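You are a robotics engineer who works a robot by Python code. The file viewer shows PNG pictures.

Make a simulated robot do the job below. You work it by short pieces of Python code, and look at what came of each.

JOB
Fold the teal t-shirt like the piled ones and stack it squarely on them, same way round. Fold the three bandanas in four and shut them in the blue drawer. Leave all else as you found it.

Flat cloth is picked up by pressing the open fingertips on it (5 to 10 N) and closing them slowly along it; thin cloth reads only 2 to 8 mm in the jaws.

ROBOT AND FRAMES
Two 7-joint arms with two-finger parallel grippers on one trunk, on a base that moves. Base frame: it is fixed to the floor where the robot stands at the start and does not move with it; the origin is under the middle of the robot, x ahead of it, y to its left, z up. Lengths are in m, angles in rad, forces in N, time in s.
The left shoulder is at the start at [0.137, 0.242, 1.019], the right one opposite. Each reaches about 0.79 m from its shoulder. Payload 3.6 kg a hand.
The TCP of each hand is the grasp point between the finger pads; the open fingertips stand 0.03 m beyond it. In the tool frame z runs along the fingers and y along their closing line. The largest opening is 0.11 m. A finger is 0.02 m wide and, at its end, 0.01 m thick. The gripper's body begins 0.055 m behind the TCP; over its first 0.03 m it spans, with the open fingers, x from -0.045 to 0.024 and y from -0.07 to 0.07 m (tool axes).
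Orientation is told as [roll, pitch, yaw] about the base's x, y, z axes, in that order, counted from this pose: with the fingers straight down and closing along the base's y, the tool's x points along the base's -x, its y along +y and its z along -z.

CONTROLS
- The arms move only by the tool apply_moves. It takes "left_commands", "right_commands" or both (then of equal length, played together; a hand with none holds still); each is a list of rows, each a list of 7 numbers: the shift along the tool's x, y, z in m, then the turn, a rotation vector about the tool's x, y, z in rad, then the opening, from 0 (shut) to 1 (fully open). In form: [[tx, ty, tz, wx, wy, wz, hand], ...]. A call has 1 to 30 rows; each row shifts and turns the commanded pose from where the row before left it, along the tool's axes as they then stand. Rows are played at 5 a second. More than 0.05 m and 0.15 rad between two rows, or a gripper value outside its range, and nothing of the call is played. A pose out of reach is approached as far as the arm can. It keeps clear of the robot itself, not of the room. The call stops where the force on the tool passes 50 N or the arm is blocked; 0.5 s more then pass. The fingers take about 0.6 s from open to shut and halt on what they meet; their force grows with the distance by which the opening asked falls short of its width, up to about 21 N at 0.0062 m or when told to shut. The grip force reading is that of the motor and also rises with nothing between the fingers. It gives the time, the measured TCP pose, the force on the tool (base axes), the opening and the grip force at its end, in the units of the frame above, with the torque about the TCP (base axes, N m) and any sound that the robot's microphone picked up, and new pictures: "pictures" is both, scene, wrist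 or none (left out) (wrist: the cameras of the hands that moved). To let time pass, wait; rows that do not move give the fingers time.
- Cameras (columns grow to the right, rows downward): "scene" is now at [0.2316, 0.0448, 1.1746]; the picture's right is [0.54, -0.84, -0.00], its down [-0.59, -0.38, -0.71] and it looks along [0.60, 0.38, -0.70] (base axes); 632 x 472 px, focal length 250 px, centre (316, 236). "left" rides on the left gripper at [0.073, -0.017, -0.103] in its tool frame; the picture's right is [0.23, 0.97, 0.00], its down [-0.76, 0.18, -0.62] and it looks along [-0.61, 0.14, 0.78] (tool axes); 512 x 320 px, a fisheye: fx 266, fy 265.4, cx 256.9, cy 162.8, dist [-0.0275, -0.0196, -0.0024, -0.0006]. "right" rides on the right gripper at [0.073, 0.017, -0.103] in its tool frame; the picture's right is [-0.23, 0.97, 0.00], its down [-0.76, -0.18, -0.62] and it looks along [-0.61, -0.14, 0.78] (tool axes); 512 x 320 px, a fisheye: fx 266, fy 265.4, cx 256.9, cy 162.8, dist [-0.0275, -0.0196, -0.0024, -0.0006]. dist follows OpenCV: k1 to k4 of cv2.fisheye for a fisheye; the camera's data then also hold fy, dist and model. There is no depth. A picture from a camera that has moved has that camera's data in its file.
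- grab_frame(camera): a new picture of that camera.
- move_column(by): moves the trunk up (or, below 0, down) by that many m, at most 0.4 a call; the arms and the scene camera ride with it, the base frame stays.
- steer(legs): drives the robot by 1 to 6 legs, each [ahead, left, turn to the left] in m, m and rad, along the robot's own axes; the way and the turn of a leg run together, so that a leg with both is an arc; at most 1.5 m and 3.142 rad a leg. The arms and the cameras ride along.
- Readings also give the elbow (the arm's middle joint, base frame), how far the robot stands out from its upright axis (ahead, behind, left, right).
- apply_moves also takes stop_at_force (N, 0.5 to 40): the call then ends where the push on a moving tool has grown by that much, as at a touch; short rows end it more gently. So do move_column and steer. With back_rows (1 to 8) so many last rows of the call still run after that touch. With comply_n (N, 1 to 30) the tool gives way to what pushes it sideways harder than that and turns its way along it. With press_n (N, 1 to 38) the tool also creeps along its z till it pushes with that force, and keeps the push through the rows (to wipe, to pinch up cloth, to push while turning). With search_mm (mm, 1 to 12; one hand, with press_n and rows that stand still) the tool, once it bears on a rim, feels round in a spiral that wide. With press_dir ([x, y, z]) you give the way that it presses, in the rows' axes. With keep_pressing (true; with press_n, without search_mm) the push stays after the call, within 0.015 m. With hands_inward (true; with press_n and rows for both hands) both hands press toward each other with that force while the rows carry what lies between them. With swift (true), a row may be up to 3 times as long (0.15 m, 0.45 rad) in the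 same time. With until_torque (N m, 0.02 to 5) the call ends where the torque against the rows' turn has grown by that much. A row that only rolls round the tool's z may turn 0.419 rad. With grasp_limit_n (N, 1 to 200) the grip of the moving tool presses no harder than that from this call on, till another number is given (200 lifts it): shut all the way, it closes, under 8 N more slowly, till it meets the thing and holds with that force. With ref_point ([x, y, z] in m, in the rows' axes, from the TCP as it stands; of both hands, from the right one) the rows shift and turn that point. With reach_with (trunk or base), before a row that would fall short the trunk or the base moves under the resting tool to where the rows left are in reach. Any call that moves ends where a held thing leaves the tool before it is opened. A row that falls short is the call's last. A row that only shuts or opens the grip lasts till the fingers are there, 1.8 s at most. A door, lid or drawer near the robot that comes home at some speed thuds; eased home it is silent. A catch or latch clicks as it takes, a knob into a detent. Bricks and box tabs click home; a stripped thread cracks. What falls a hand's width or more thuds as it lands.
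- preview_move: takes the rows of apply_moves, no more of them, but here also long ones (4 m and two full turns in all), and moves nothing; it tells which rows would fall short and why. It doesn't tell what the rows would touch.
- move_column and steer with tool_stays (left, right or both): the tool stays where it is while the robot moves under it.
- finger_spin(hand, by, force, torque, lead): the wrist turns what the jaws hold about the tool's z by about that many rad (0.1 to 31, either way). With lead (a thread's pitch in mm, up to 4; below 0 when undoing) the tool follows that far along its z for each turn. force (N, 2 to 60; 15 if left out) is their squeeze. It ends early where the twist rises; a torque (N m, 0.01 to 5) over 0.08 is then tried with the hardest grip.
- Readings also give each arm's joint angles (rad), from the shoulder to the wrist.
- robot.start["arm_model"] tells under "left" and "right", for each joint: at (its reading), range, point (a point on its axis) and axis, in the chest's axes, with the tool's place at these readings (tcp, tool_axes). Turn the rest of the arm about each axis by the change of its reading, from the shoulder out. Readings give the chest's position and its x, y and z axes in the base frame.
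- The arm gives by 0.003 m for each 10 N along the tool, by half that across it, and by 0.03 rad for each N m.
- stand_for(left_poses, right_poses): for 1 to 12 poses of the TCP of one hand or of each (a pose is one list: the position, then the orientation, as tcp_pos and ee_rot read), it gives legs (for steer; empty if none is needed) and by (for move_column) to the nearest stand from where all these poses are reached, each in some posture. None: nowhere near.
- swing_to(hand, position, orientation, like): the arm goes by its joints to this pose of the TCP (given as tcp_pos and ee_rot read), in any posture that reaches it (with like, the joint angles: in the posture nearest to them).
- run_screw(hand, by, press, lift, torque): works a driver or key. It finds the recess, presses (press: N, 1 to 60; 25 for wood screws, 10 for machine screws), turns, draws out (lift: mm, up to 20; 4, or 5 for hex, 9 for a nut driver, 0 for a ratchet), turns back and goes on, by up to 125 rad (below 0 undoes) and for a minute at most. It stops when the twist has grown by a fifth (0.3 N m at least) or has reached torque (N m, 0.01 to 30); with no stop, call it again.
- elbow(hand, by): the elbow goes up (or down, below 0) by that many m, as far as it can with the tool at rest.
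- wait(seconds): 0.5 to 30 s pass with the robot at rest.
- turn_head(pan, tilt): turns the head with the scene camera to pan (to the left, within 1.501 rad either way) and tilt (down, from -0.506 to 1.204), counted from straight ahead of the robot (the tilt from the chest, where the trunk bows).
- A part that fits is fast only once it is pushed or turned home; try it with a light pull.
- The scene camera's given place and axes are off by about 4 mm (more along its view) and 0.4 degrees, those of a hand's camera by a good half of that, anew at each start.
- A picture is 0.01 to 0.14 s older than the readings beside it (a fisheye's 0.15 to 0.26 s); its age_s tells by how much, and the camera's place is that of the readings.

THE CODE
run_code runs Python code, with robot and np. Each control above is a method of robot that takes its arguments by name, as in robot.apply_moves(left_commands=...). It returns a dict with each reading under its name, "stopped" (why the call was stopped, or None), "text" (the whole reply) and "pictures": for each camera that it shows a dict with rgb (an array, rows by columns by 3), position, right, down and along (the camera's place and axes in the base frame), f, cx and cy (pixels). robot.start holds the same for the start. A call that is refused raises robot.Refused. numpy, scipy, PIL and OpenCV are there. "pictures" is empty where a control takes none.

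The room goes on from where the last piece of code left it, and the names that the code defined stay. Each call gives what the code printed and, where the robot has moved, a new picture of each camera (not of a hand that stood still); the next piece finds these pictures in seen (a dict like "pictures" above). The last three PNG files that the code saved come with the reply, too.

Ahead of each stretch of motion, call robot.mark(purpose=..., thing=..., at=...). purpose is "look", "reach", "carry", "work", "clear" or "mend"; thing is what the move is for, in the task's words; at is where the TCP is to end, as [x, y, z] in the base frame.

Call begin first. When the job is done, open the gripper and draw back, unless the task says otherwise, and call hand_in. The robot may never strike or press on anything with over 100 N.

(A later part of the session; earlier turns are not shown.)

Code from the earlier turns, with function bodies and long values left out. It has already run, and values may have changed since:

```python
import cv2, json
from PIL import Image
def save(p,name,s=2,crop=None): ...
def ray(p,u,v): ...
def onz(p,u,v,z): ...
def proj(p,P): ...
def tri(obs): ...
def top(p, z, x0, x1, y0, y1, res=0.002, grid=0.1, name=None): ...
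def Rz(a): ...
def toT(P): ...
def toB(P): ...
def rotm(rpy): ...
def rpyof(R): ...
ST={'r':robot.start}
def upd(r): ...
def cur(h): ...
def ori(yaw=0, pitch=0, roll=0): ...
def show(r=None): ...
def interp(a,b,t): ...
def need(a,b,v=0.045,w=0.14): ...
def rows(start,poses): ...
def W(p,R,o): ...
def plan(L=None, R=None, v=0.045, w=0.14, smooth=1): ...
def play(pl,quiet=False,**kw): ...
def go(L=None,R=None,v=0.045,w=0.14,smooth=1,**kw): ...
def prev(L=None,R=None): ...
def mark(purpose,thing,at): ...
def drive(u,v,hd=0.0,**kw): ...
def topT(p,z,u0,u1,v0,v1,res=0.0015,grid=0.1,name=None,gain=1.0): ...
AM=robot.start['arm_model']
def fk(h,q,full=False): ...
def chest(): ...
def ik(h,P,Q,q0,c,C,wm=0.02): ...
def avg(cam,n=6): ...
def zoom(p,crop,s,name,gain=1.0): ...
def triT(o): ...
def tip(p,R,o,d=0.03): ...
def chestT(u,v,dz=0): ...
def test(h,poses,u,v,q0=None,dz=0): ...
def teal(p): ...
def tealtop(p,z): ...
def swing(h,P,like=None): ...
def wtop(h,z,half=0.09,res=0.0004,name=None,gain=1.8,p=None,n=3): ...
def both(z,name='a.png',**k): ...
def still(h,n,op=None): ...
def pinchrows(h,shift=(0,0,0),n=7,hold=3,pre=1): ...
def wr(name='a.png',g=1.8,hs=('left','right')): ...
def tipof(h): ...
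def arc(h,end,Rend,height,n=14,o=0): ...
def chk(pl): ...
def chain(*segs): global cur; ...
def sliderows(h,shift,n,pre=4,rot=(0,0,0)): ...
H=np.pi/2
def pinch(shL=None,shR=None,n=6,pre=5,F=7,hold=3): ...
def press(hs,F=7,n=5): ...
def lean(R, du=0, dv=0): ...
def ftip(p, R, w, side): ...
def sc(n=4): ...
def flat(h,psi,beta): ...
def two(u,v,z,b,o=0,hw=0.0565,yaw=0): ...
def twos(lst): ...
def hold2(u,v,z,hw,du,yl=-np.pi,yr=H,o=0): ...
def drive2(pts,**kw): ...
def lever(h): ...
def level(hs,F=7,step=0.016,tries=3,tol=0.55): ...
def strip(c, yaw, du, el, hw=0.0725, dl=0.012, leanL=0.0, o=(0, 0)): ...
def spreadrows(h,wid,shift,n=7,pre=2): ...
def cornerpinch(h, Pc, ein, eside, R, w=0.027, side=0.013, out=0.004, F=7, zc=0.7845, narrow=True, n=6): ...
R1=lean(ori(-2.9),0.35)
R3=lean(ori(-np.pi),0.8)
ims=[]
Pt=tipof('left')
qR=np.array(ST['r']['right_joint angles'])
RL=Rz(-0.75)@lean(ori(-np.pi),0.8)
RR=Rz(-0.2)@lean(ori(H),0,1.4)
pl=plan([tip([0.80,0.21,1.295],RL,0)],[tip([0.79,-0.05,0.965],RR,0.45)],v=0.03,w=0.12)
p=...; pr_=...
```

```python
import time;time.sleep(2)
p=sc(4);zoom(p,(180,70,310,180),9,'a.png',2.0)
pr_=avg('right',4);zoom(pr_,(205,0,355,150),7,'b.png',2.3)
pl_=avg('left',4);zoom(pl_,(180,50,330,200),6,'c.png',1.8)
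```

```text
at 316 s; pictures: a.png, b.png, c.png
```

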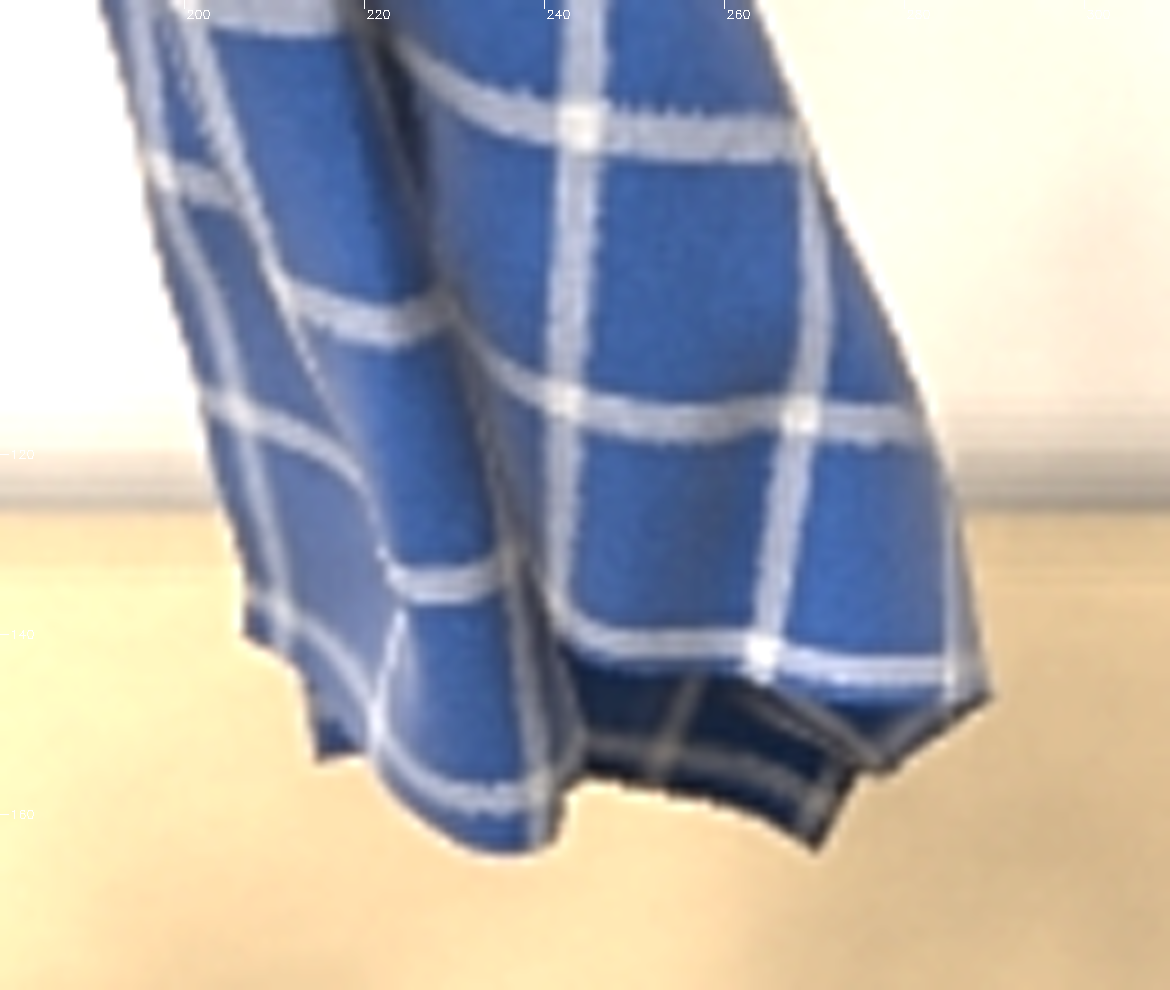

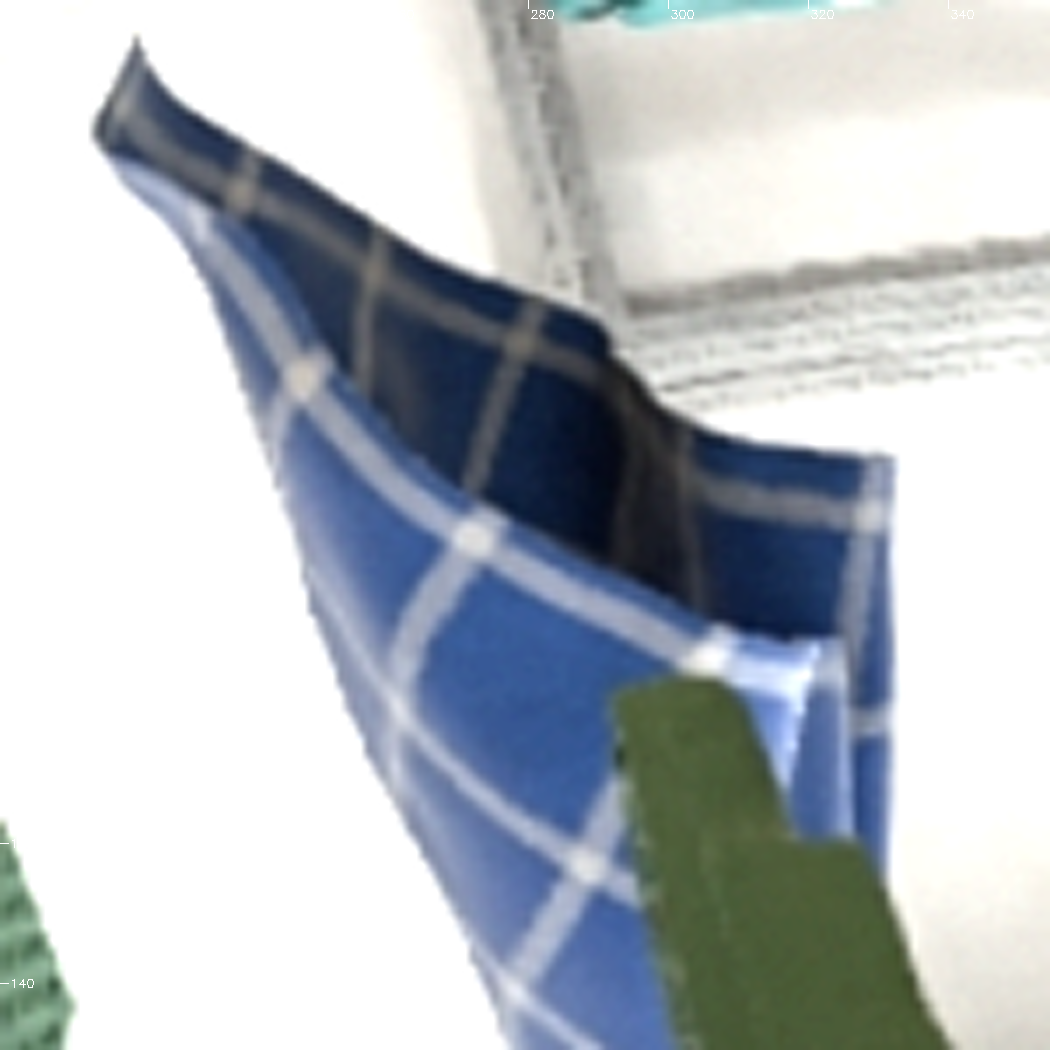

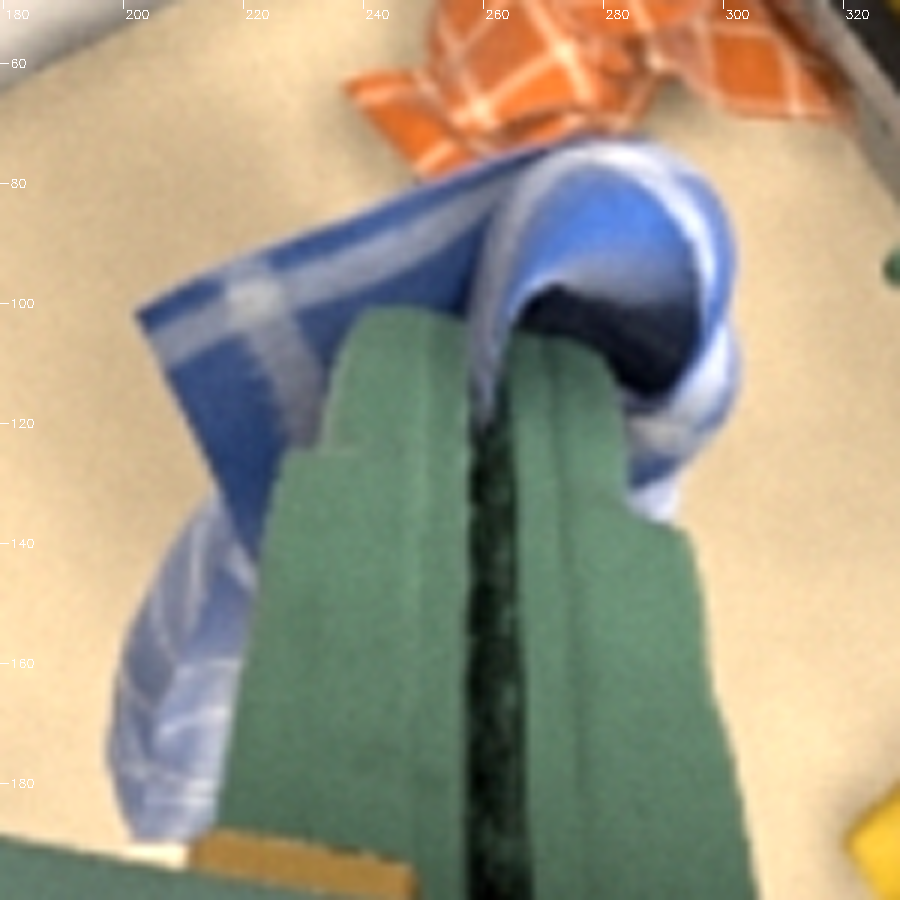

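```python
for nm,a,b in (('R',(270.3,164),(224.3,5.5)),('X-Q',(214.8,153.8),(332,65)),('X-S',(206.8,140),(332,65)),('f1',(264,142),(272.5,77)),('f1b',(264,142),(305.5,94)),('f2',(268.5,115.5),(288.5,123.5)),('f3',(285,143.5),(248,54)),('f3b',(285,143.5),(272.5,77)),('d1',(253,154),(239,28)),('d1b',(253,154),(258,39)),('fr',(239.5,158),(322,95))):
    X,e=triT([(p,*a),(pr_,*b)]);print(nm,X.round(3),np.round(e,4),np.linalg.norm(X-tipof('left')).round(3))
Pt=tipof('left')
for z in (0.90,0.92,0.94,0.96,0.98):
    X=toT(onz(p,206.8,140,z));Y=toT(onz(p,214.8,153.8,z));print('S',X.round(3),np.linalg.norm(X-Pt).round(3),'Q',Y.round(3),np.linalg.norm(Y-Pt).round(3))
```

```text
R [0.867 0.171 0.864] [0.0011 0.0011] 0.436
X-Q [0.747 0.242 0.994] [0.0078 0.0078] 0.306
X-S [0.753 0.253 1.005] [0.0188 0.0188] 0.296
f1 [0.82  0.161 0.976] [0.0051 0.0051] 0.322
f1b [0.781 0.152 1.006] [0.0029 0.0029] 0.295
f2 [0.809 0.141 1.04 ] [0.0028 0.0028] 0.264
f3 [0.841 0.125 0.942] [0.0041 0.0041] 0.364
f3b [0.814 0.119 0.972] [0.0007 0.0007] 0.335
d1 [0.865 0.207 0.9  ] [0.0023 0.0023] 0.399
d1b [0.838 0.198 0.924] [0.0021 0.0021] 0.372
fr [0.752 0.19  1.011] [0.0157 0.0157] 0.288
S [0.911 0.327 0.9  ] 0.426 Q [0.862 0.298 0.9  ] 0.408
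S [0.886 0.315 0.92 ] 0.398 Q [0.84  0.286 0.92 ] 0.384
S [0.862 0.302 0.94 ] 0.371 Q [0.818 0.275 0.94 ] 0.36
S [0.837 0.289 0.96 ] 0.345 Q [0.796 0.263 0.96 ] 0.338
S [0.813 0.276 0.98 ] 0.321 Q [0.774 0.252 0.98 ] 0.318
at 316 s; pictures: none, as the robot has not moved
```

```python
def epi(pa,pts,pb,crop,s,name,gain=2.0,ts=np.arange(0.2,0.8,0.02)):
    im=np.clip(pb['rgb'][crop[1]:crop[3],crop[0]:crop[2]]*float(gain),0,255).astype(np.uint8)
    im=cv2.resize(im,None,fx=s,fy=s,interpolation=cv2.INTER_CUBIC);cols=[(255,0,0),(0,160,0),(255,0,255),(255,128,0),(0,0,0)]
    for k,(u,v) in enumerate(pts):
        o,d=ray(pa,u,v);d=d/np.linalg.norm(d);X=o+np.outer(ts,d);uv=(proj(pb,X)-crop[:2]+0.5)*s
        for t,q in zip(ts,uv):
            if abs(q).max()<5000:
                cv2.circle(im,(int(q[0]),int(q[1])),2,cols[k%5],-1);cv2.putText(im,'%.2f'%t,(int(q[0])+3,int(q[1])),0,0.35,cols[k%5],1)
    Image.fromarray(im).save(name)
epi(p,[(206.8,140),(214.8,153.8),(237,164),(289,146.5),(264,142)],pr_,(205,0,375,170),6,'a.png')
epi(pr_,[(332,65),(325,91),(305.5,94),(272.5,77),(290,46)],p,(170,70,320,200),7,'b.png')
```

```text
at 316 s; pictures: a.png, b.png
```

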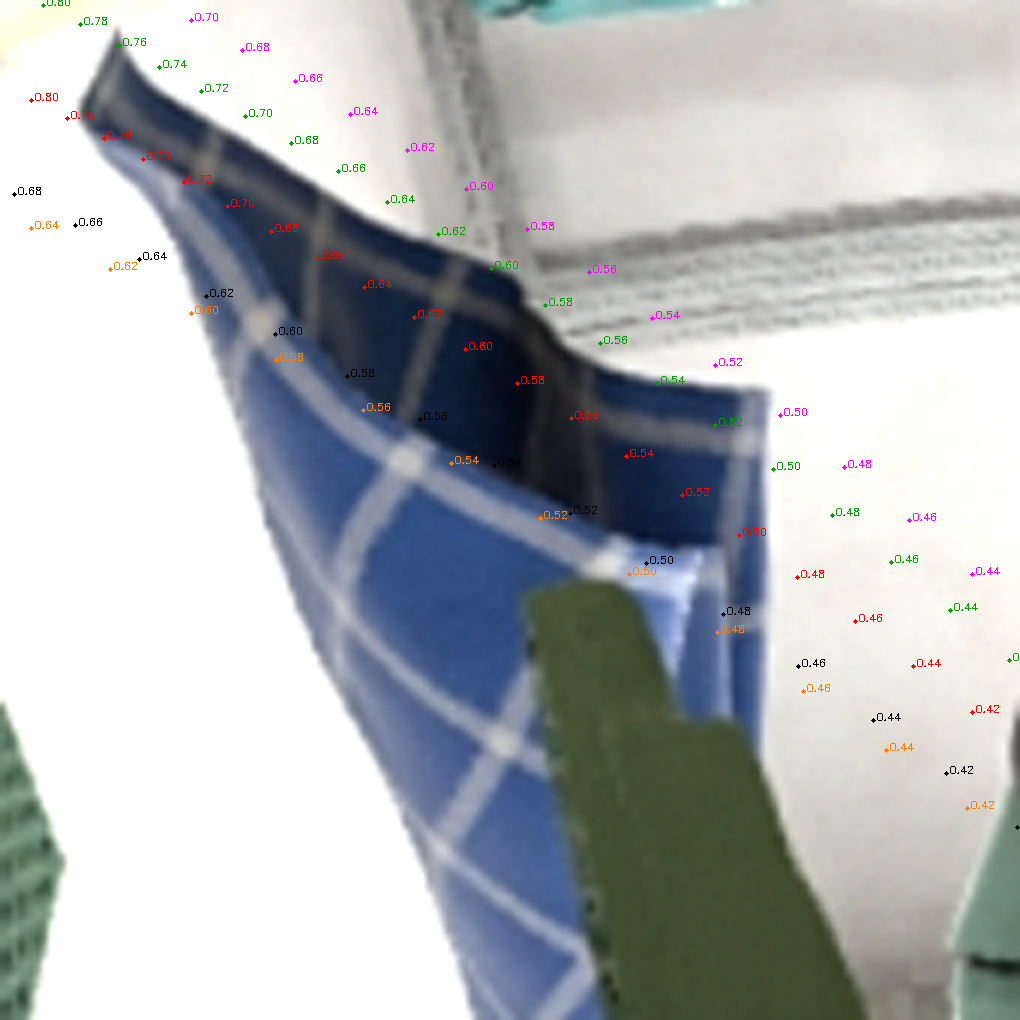

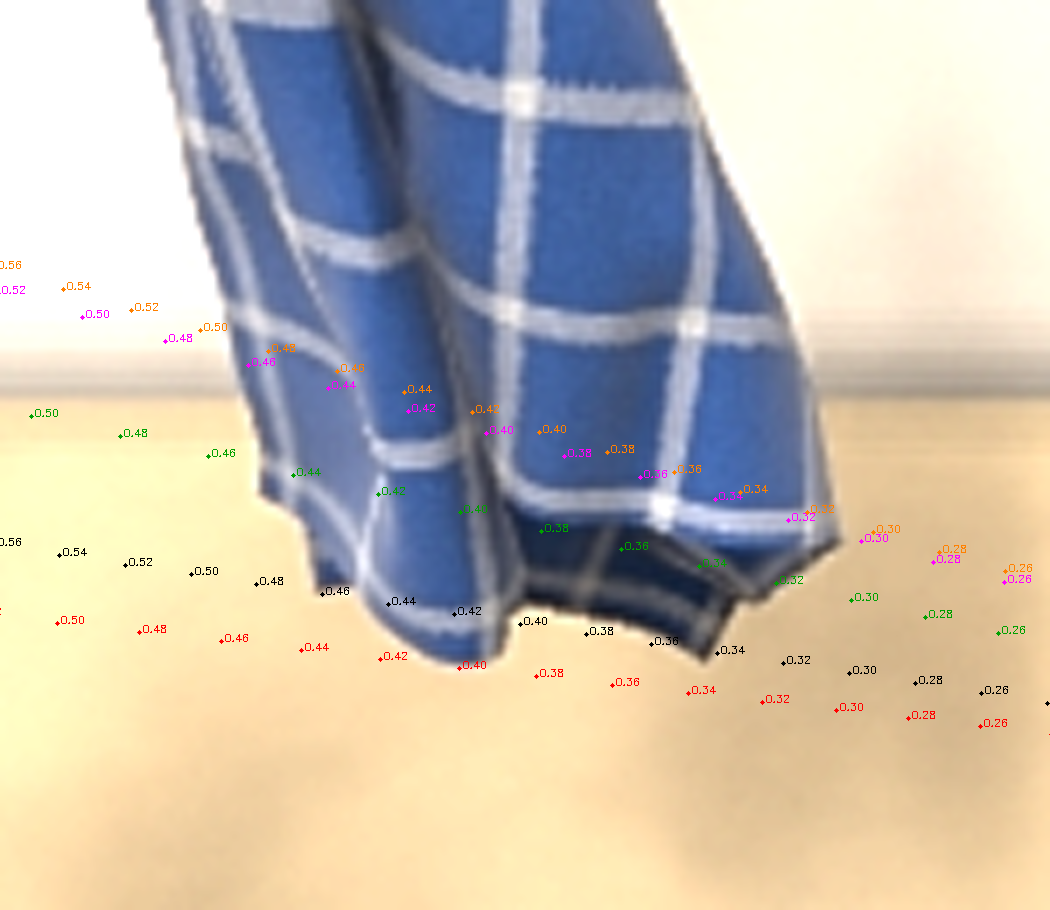

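```python
print(np.array(AM['left']['range']).round(2))
RLa=lean(ori(-2.35),0.45,-0.2);RLb=lean(ori(-0.8),0.15,0)
RR=Rz(-0.5)@lean(ori(H),0,1.45)
pl=plan([tip([0.77,0.21,1.27],RLa,0),tip([0.74,0.21,1.245],RLb,0)],[tip([0.72,-0.01,0.955],Rz(-0.35)@lean(ori(H),0,1.42),0.45),tip([0.66,0.03,0.95],RR,0.45)],v=0.03,w=0.145)
print(len(pl['left']),chk(pl))
qL=np.array(ST['r']['left_joint angles']);qR=np.array(ST['r']['right_joint angles'])
test('left',pl['left'][3::5]+[pl['left'][-1]],0.2445,0.055,q0=qL)
test('right',pl['right'][3::5]+[pl['right'][-1]],0.2445,0.055,q0=qR)
```

```text
[[-1.15  2.97]
 [-0.4   2.57]
 [-2.57  2.57]
 [ 0.03  2.51]
 [-2.86  2.86]
 [-2.86  2.86]
 [-3.    3.  ]]
every row is in reach
23 True
  l [0.775 0.222 1.309] err 0.000 0.00 [ 2.06  0.71 -1.08  1.66  2.21 -1.91 -1.74] marg 0.65 elb [0.55 0.48 1.27]
  l [0.763 0.218 1.3  ] err 0.000 0.00 [ 2.21  0.67 -1.28  1.62  2.35 -2.01 -0.97] marg 0.51 elb [0.55 0.47 1.3 ]
  l [0.752 0.214 1.291] err 0.000 0.00 [ 2.32  0.61 -1.43  1.57  2.51 -2.13 -0.22] marg 0.35 elb [0.54 0.45 1.33]
  l [0.742 0.212 1.281] err 0.000 0.00 [ 2.4   0.53 -1.58  1.48  2.7  -2.23  0.51] marg 0.16 elb [0.54 0.43 1.35]
  l [0.736 0.21  1.275] err 0.000 0.00 [ 2.42  0.49 -1.66  1.42  2.85 -2.28  0.98] marg 0.01 elb [0.54 0.42 1.35]
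  r [ 0.76  -0.066  0.967] err 0.000 0.00 [ 0.51  0.39 -0.18  1.72  2.08 -1.42 -0.65] marg 0.78 elb [ 0.44 -0.3   0.91]
  r [ 0.726 -0.047  0.962] err 0.000 0.00 [ 0.38  0.45 -0.24  1.91  1.94 -1.19 -0.64] marg 0.60 elb [ 0.41 -0.32  0.9 ]
  r [ 0.694 -0.028  0.958] err 0.000 0.00 [ 0.3   0.56 -0.37  2.07  1.78 -0.89 -0.63] marg 0.45 elb [ 0.38 -0.34  0.91]
  r [ 0.666 -0.009  0.955] err 0.000 0.00 [ 0.71  0.96 -1.11  2.19  1.01 -0.11 -0.06] marg 0.32 elb [ 0.44 -0.43  1.01]
  r [0.646 0.004 0.954] err 0.000 0.00 [ 0.44  0.85 -0.87  2.27  0.83 -0.28  0.06] marg 0.25 elb [ 0.4  -0.4   0.96]
at 316 s; pictures: scene
```

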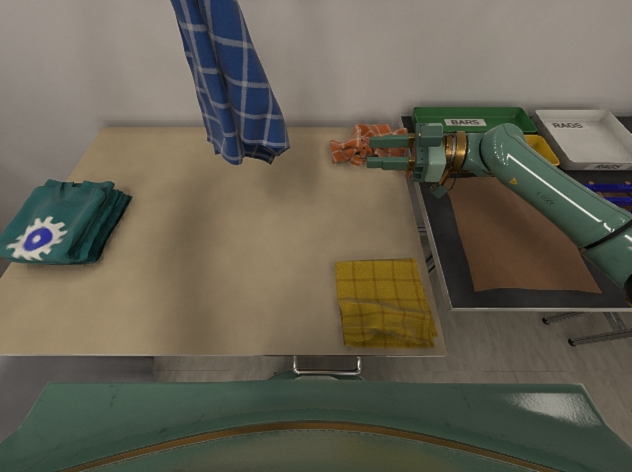

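```python
RLa=lean(ori(-2.35),0.5,-0.25);RLb=lean(ori(-0.75),0.2,-0.1)
pl=plan([tip([0.80,0.20,1.265],RLa,0),tip([0.79,0.19,1.24],RLb,0)],None,v=0.03,w=0.145)
if chk(pl):
    mark('work','blue bandana',[0.785,0.19,1.27])
    play(pl)
    time.sleep(2.3)
    p=sc(1);zoom(p,(170,40,350,200),6,'a.png',2.0)
    pr_=avg('right',1);zoom(pr_,(205,0,385,160),6,'b.png',2.3)
```

```text
every row is in reach
left T [0.7841 0.1926 1.2696] rpy [ 0.066 -0.215 -0.76 ] F [ 0.3 -0.2 -0.3] w 0.0022 gf 6.0 elb [0.56 0.4  1.35] q [2.374, 0.433, -1.667, 1.257, 2.712, -2.107, 0.831]
right T [ 0.7843 -0.0792  0.9704] rpy [ 0.014 -1.394  1.36 ] F [-0.1  0.3  0.3] w 0.0485 gf 0.1 elb [ 0.49 -0.39  1.01] q [0.906, 0.801, -0.878, 1.564, 2.604, -0.976, -1.115]
t 321.7 stopped None | base T [0.2445 0.0552] -0.003 chest [0.2991 0.056  1.174 ] trunk [-0.288, 0.475]
   ["left joints allow a turn about the tool's z of: [4.363, -2.443]"]
at 324 s; pictures: scene, left, a.png, b.png
```

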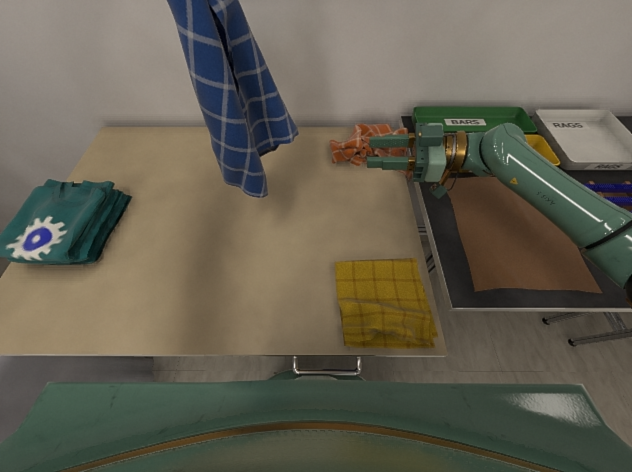

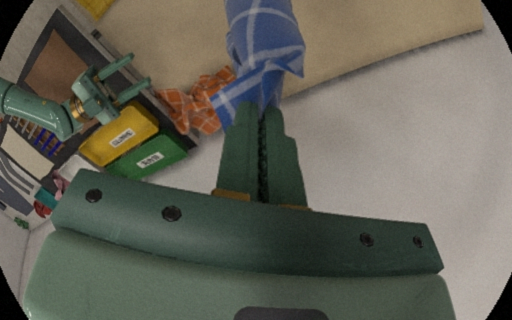

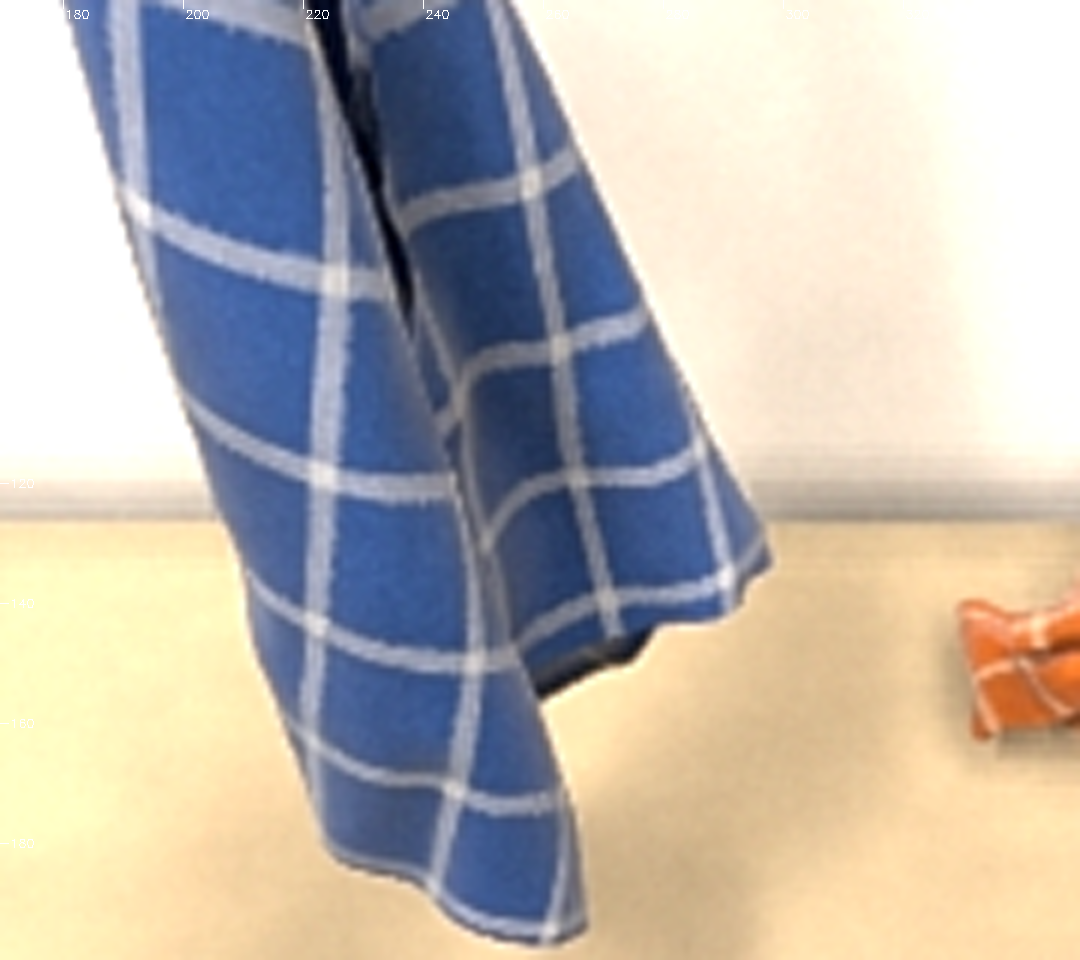

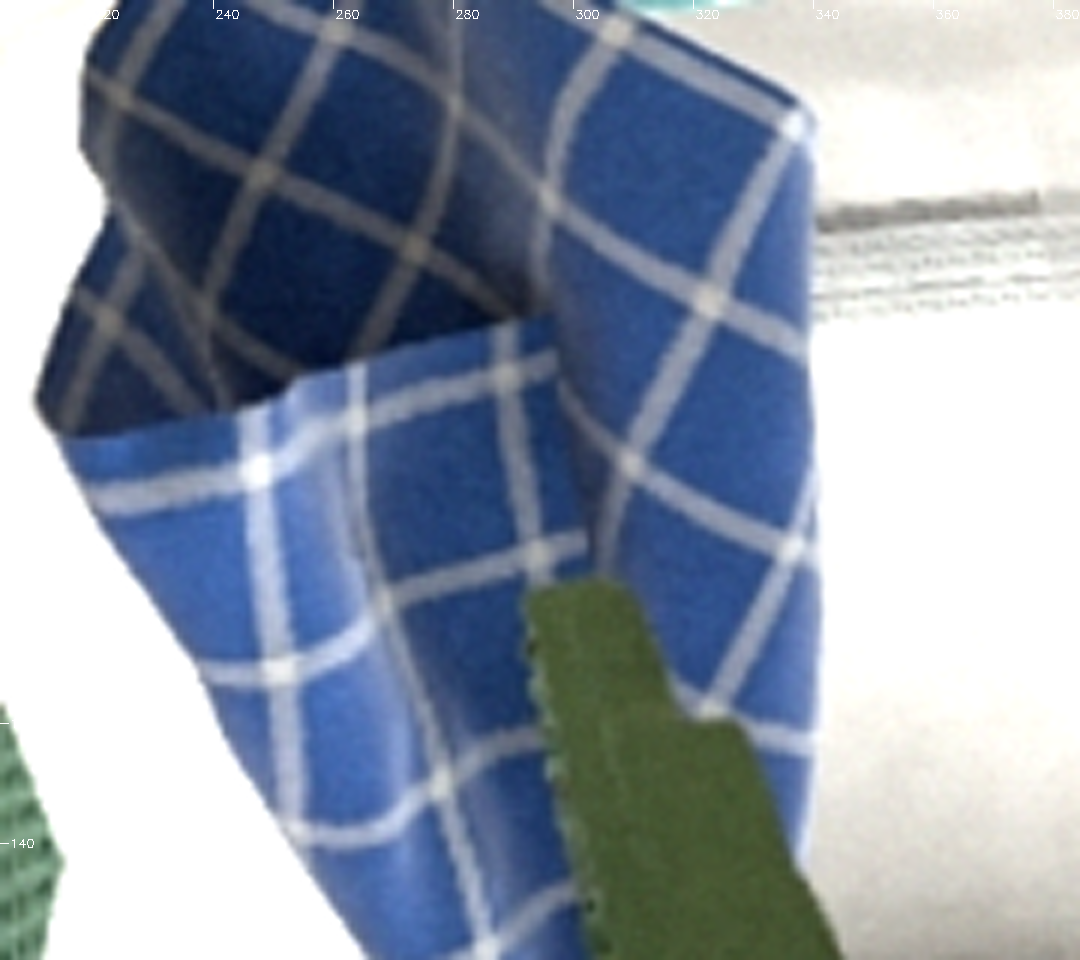

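```python
p=sc(4);pr_=avg('right',4)
for nm,a,b in (('C',(290.5,136.5),(248,78)),('B',(271,140.5),(264,69.5)),('B2',(265,119.5),(269,100)),('B3',(262.5,98),(278,130)),('A2',(250.5,130),(294,92)),('A3',(246.5,104),(299,122)),('C2',(285.5,115),(251.5,111.5)),('L1',(261.5,194),(337,21)),('L2',(245,171),(322.5,50)),('L3',(248,150),(337,92)),('L1b',(261.5,194),(307,5.5)),('L4',(263,173),(322.5,50)),('L5',(245,171),(337,92))):
    X,e=triT([(p,*a),(pr_,*b)]);print(nm,X.round(3),np.round(e,4),np.linalg.norm(X-tipof('left')).round(3))
epi(pr_,[(296.5,52.5),(288,62),(264,69.5),(294,92),(337,21)],p,(190,70,320,210),7,'b.png')
save(np.clip(pr_['rgb'][::-1,::-1]*1.8,0,255),'a.png',2)
pl_=avg('left',4);zoom(pl_,(180,0,330,150),6,'c.png',1.8)
```

```text
C [0.841 0.11  0.966] [0.0004 0.0004] 0.29
B [0.829 0.15  0.966] [0.0005 0.0005] 0.28
B2 [0.834 0.155 1.01 ] [0.0002 0.0002] 0.237
B3 [0.83  0.152 1.055] [0.0007 0.0007] 0.193
A2 [0.802 0.18  1.01 ] [0.0007 0.0007] 0.23
A3 [0.804 0.176 1.058] [0.0029 0.0029] 0.183
C2 [0.849 0.116 1.01 ] [0.0004 0.0004] 0.248
L1 [0.725 0.168 0.918] [0.0004 0.0004] 0.33
L2 [0.751 0.196 0.957] [0.0003 0.0003] 0.286
L3 [0.741 0.174 1.017] [0.0007 0.0007] 0.23
L1b [0.756 0.177 0.888] [0.0045 0.0045] 0.355
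L4 [0.75  0.161 0.953] [0.0007 0.0007] 0.292
L5 [0.728 0.179 1.005] [0.0174 0.0174] 0.244
at 324 s; pictures: b.png, a.png, c.png
```

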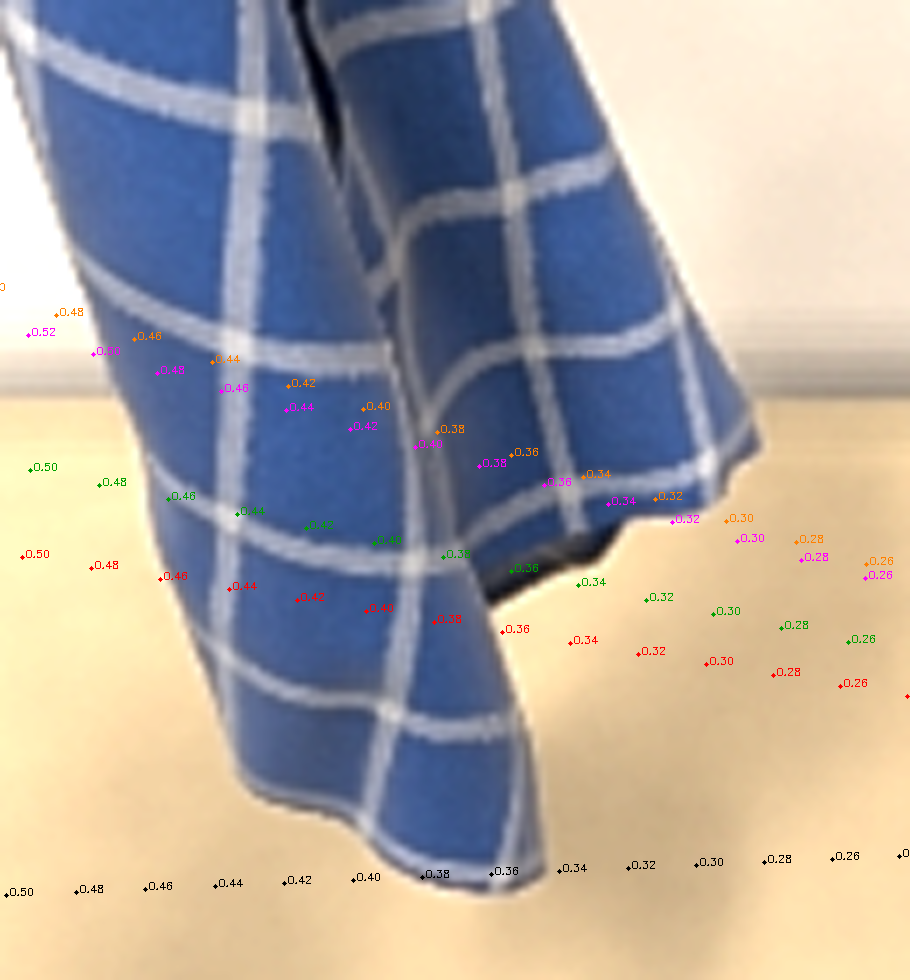

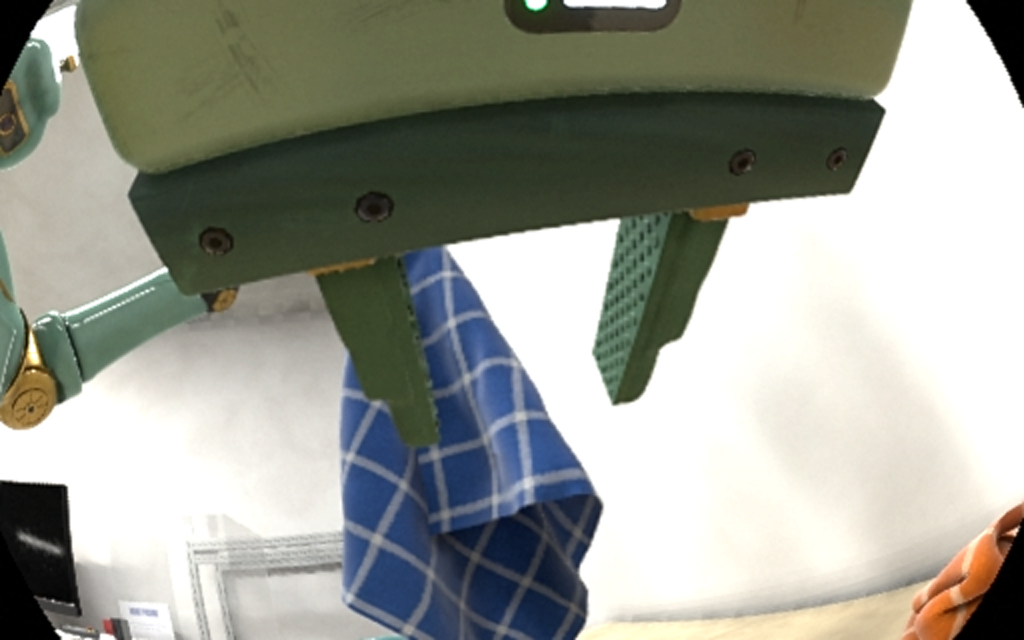

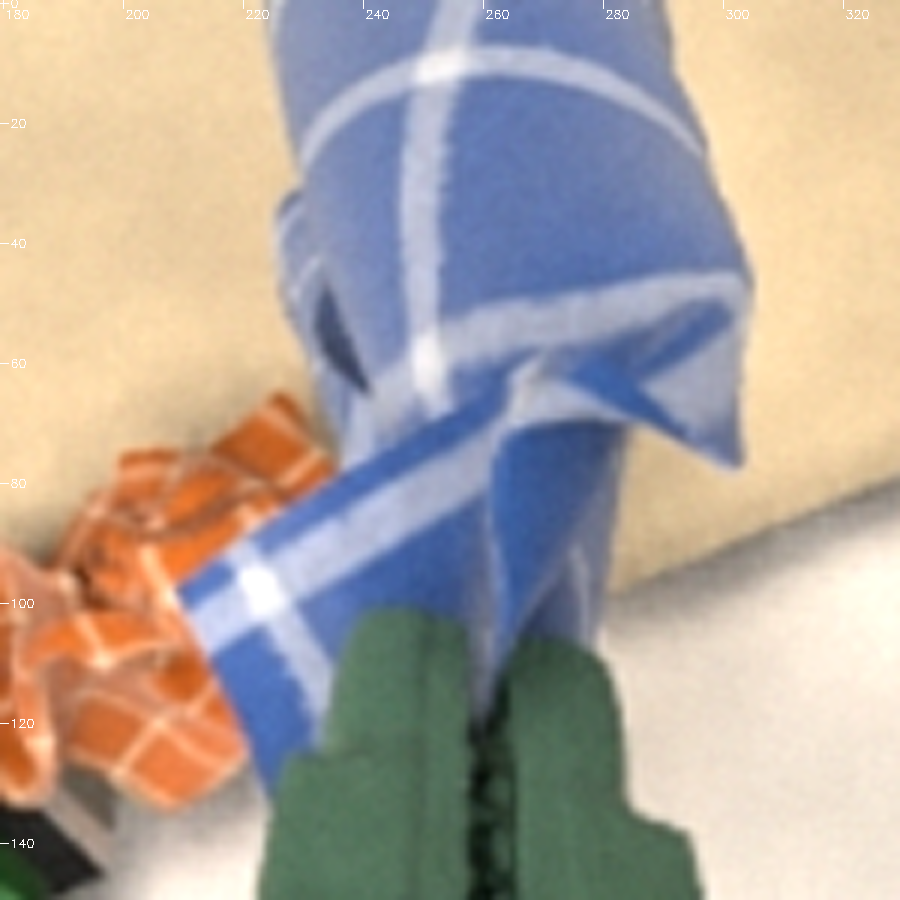

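```python
L=[tip([0.77,0.08,1.22],lean(ori(-0.45),0.2,-0.2),0),tip([0.745,0.11,1.165],lean(ori(-0.4),0.15,-0.1),0),tip([0.73,0.21,1.07],ori(-0.4),0),tip([0.72,0.35,0.95],ori(-0.4),0),tip([0.72,0.45,0.865],ori(-0.4),0)]
Rr=[tip([0.76,-0.14,0.975],Rz(-0.1)@lean(ori(H),0,0.9),0.35),tip([0.74,-0.14,0.975],lean(ori(H),0,0.6),0.3),tip([0.72,-0.09,0.96],lean(ori(H),0,0.3),0.24),tip([0.71,0.0,0.93],ori(H),0.24),tip([0.70,0.06,0.90],ori(H),0.24)]
pl=plan(L,Rr,v=0.035)
print(len(pl['left']))
if chk(pl):
    mark('work','blue bandana',[0.72,0.45,0.895])
    play(pl)
    p=sc(5)
    topT(p,0.785,0.55,0.95,-0.05,0.52,0.0005,0.05,'a.png',1.5)
    pr_=avg('right',4);save(np.clip(pr_['rgb'][::-1,::-1]*1.8,0,255),'b.png',2)
```

```text
20
every row is in reach
left T [0.7185 0.45   0.8948] rpy [ 0.     0.    -0.397] F [-0.1  0.1 -0.1] w 0.0022 gf 6.3 elb [0.47 0.57 1.17] q [1.775, 1.159, -1.901, 1.719, 1.99, -1.524, 0.611]
right T [0.6993 0.0613 0.9303] rpy [-0.003 -0.007  1.565] F [-0.2  0.5  0.3] w 0.0266 gf 0.0 elb [ 0.63 -0.22  1.14] q [1.623, 0.202, -1.6, 1.623, 2.04, -1.838, 0.438]
t 328.3 stopped None | base T [0.2445 0.0552] -0.003 chest [0.2989 0.0564 1.1742] trunk [-0.288, 0.475]
   ["left joints allow a turn about the tool's z of: [3.665, -2.443]", "right joints allow a turn about the tool's z of: [3.316, -3.84]"]
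at 328 s; pictures: scene, right, left, a.png, b.png
```

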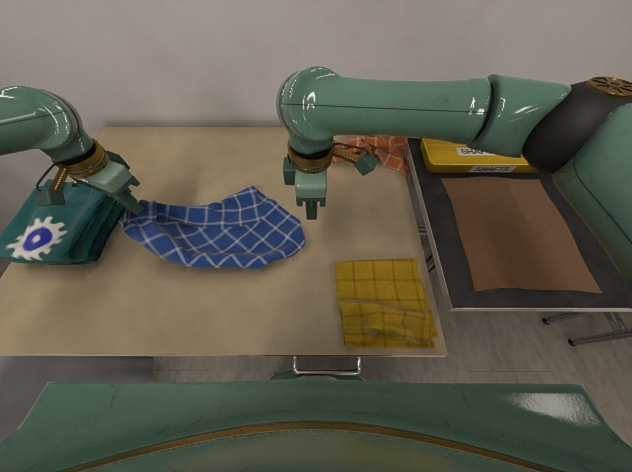

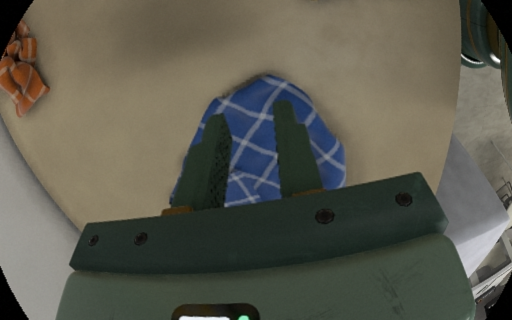

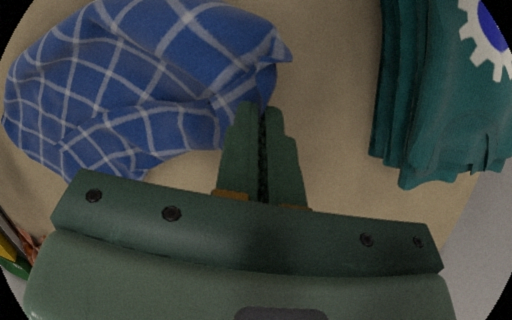

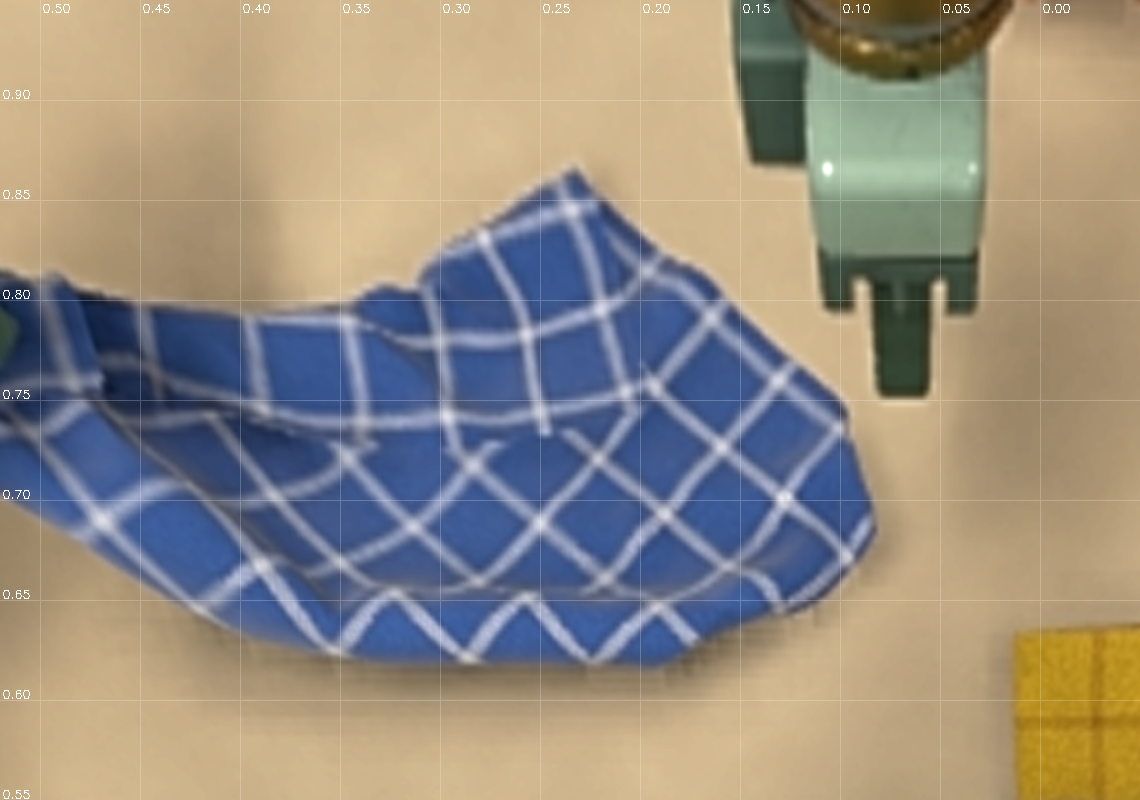

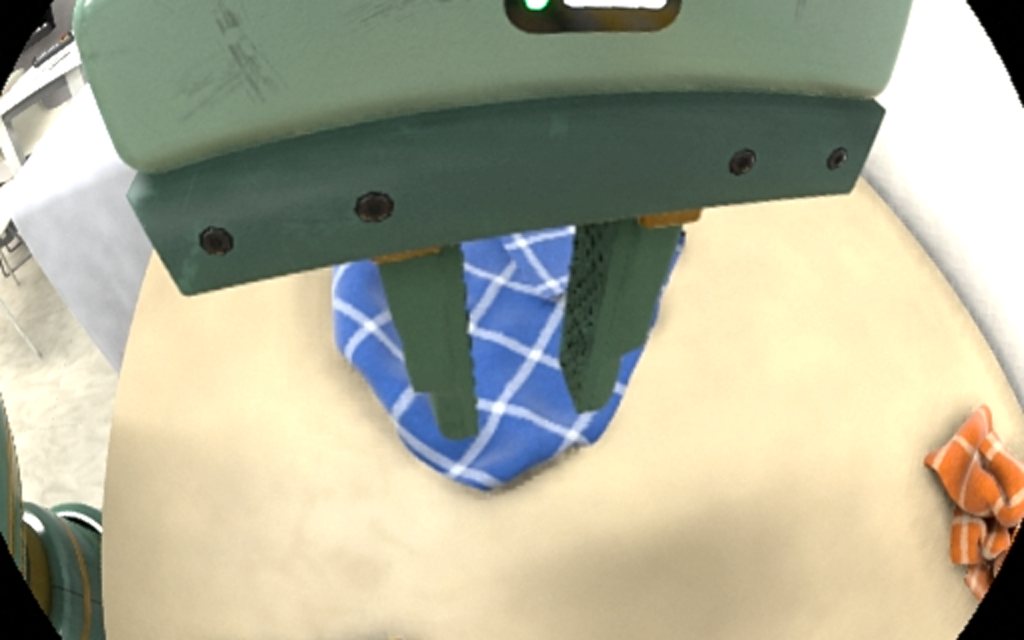

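```python
pl_=avg('left',4)
print(triT([(p,*proj(p,toB([0.757,0.205,0.785]))[0]),(pl_,62,146)]))
R=ori(H+0.2)
ok=chk(plan(None,[tip([0.755,0.20,0.83],R,0.24),tip([0.765,0.215,0.78],R,0.24)]))
qR=np.array(ST['r']['right_joint angles'])
test('right',[tip([0.765,0.215,0.78],R,0.24)],0.2445,0.055,q0=qR)
zoom(pl_,(0,70,200,200),5,'a.png',2.0)
```

```text
(array([0.7489, 0.2037, 0.7891]), [0.0044, 0.0044])
right hand would fall short: row 5, 6 (row 5: joint 2 at its end (1 is at the shoulder); short by 0.022 m and 0.017 rad; the last pose is in reach with the trunk moved by -0.15 m; with reach_with the robot looks for a place from which the rows are in reach)
  r [0.765 0.215 0.81 ] err 0.024 0.05 [ 1.36 -0.4  -1.57  0.59  1.71 -1.58 -0.28] marg 0.00 elb [ 0.58 -0.04  1.07]
at 328 s; pictures: scene, a.png
```

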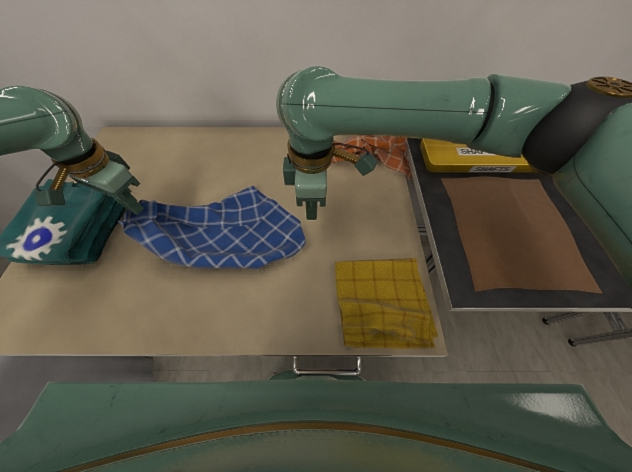

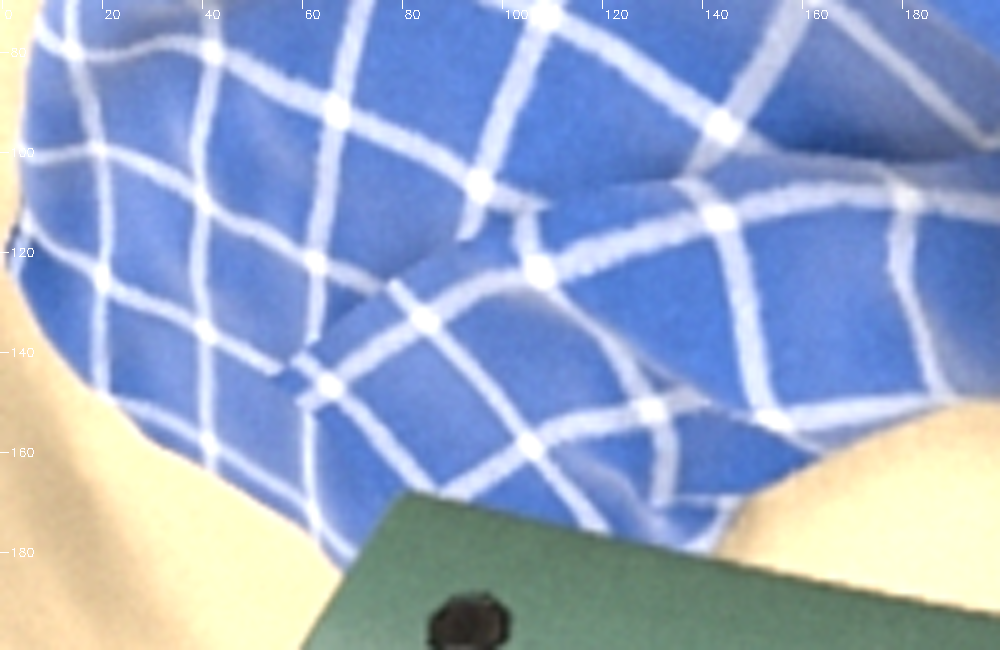

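```python
mark('reach','blue bandana second corner',[0.76,0.21,0.855])
drive(0.22,0.20,tool_stays='left')
R=ori(H+0.25)
go(None,[tip([0.757,0.213,0.828],R,0.24)],v=0.03)
pr_=avg('right',6)
wtop('right',0.786,half=0.08,res=0.0002,name='a.png',p=pr_)
pl_=avg('left',4);p=sc(4)
```

```text
left T [0.7188 0.4492 0.8942] rpy [ 0.004  0.    -0.395] F [-0.2 -0.2  0. ] w 0.0022 gf 6.9 elb [0.53 0.65 1.17] q [1.782, 0.806, -1.918, 1.731, 1.988, -1.496, 0.962]
right T [0.6745 0.2065 0.9306] rpy [-0.004 -0.007  1.568] F [-0.1  0.2  0.1] w 0.0266 gf 0.0 elb [ 0.6  -0.08  1.14] q [1.623, 0.204, -1.599, 1.625, 2.04, -1.838, 0.438]
t 332.4 stopped None | base T [0.218 0.205] 0.005 chest [0.274  0.2008 1.1744] trunk [-0.288, 0.476]
left T [0.7188 0.4492 0.8942] rpy [ 0.004  0.    -0.395] F [-0.2 -0.1  0. ] w 0.0022 gf 6.0 elb [0.53 0.65 1.17] q [1.782, 0.806, -1.92, 1.731, 1.988, -1.497, 0.962]
right T [0.7566 0.2129 0.8573] rpy [0.003 0.002 1.819] F [-0.   0.3  0.1] w 0.0266 gf 0.2 elb [ 0.59 -0.02  1.08] q [1.442, 0.038, -1.522, 1.098, 1.85, -1.778, -0.199]
t 333.7 stopped None | base T [0.218 0.205] 0.005 chest [0.2741 0.2007 1.1744] trunk [-0.288, 0.476]
   ["right joints allow a turn about the tool's z of: [3.316, -2.793]"]
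at 334 s; pictures: scene, right, a.png
```

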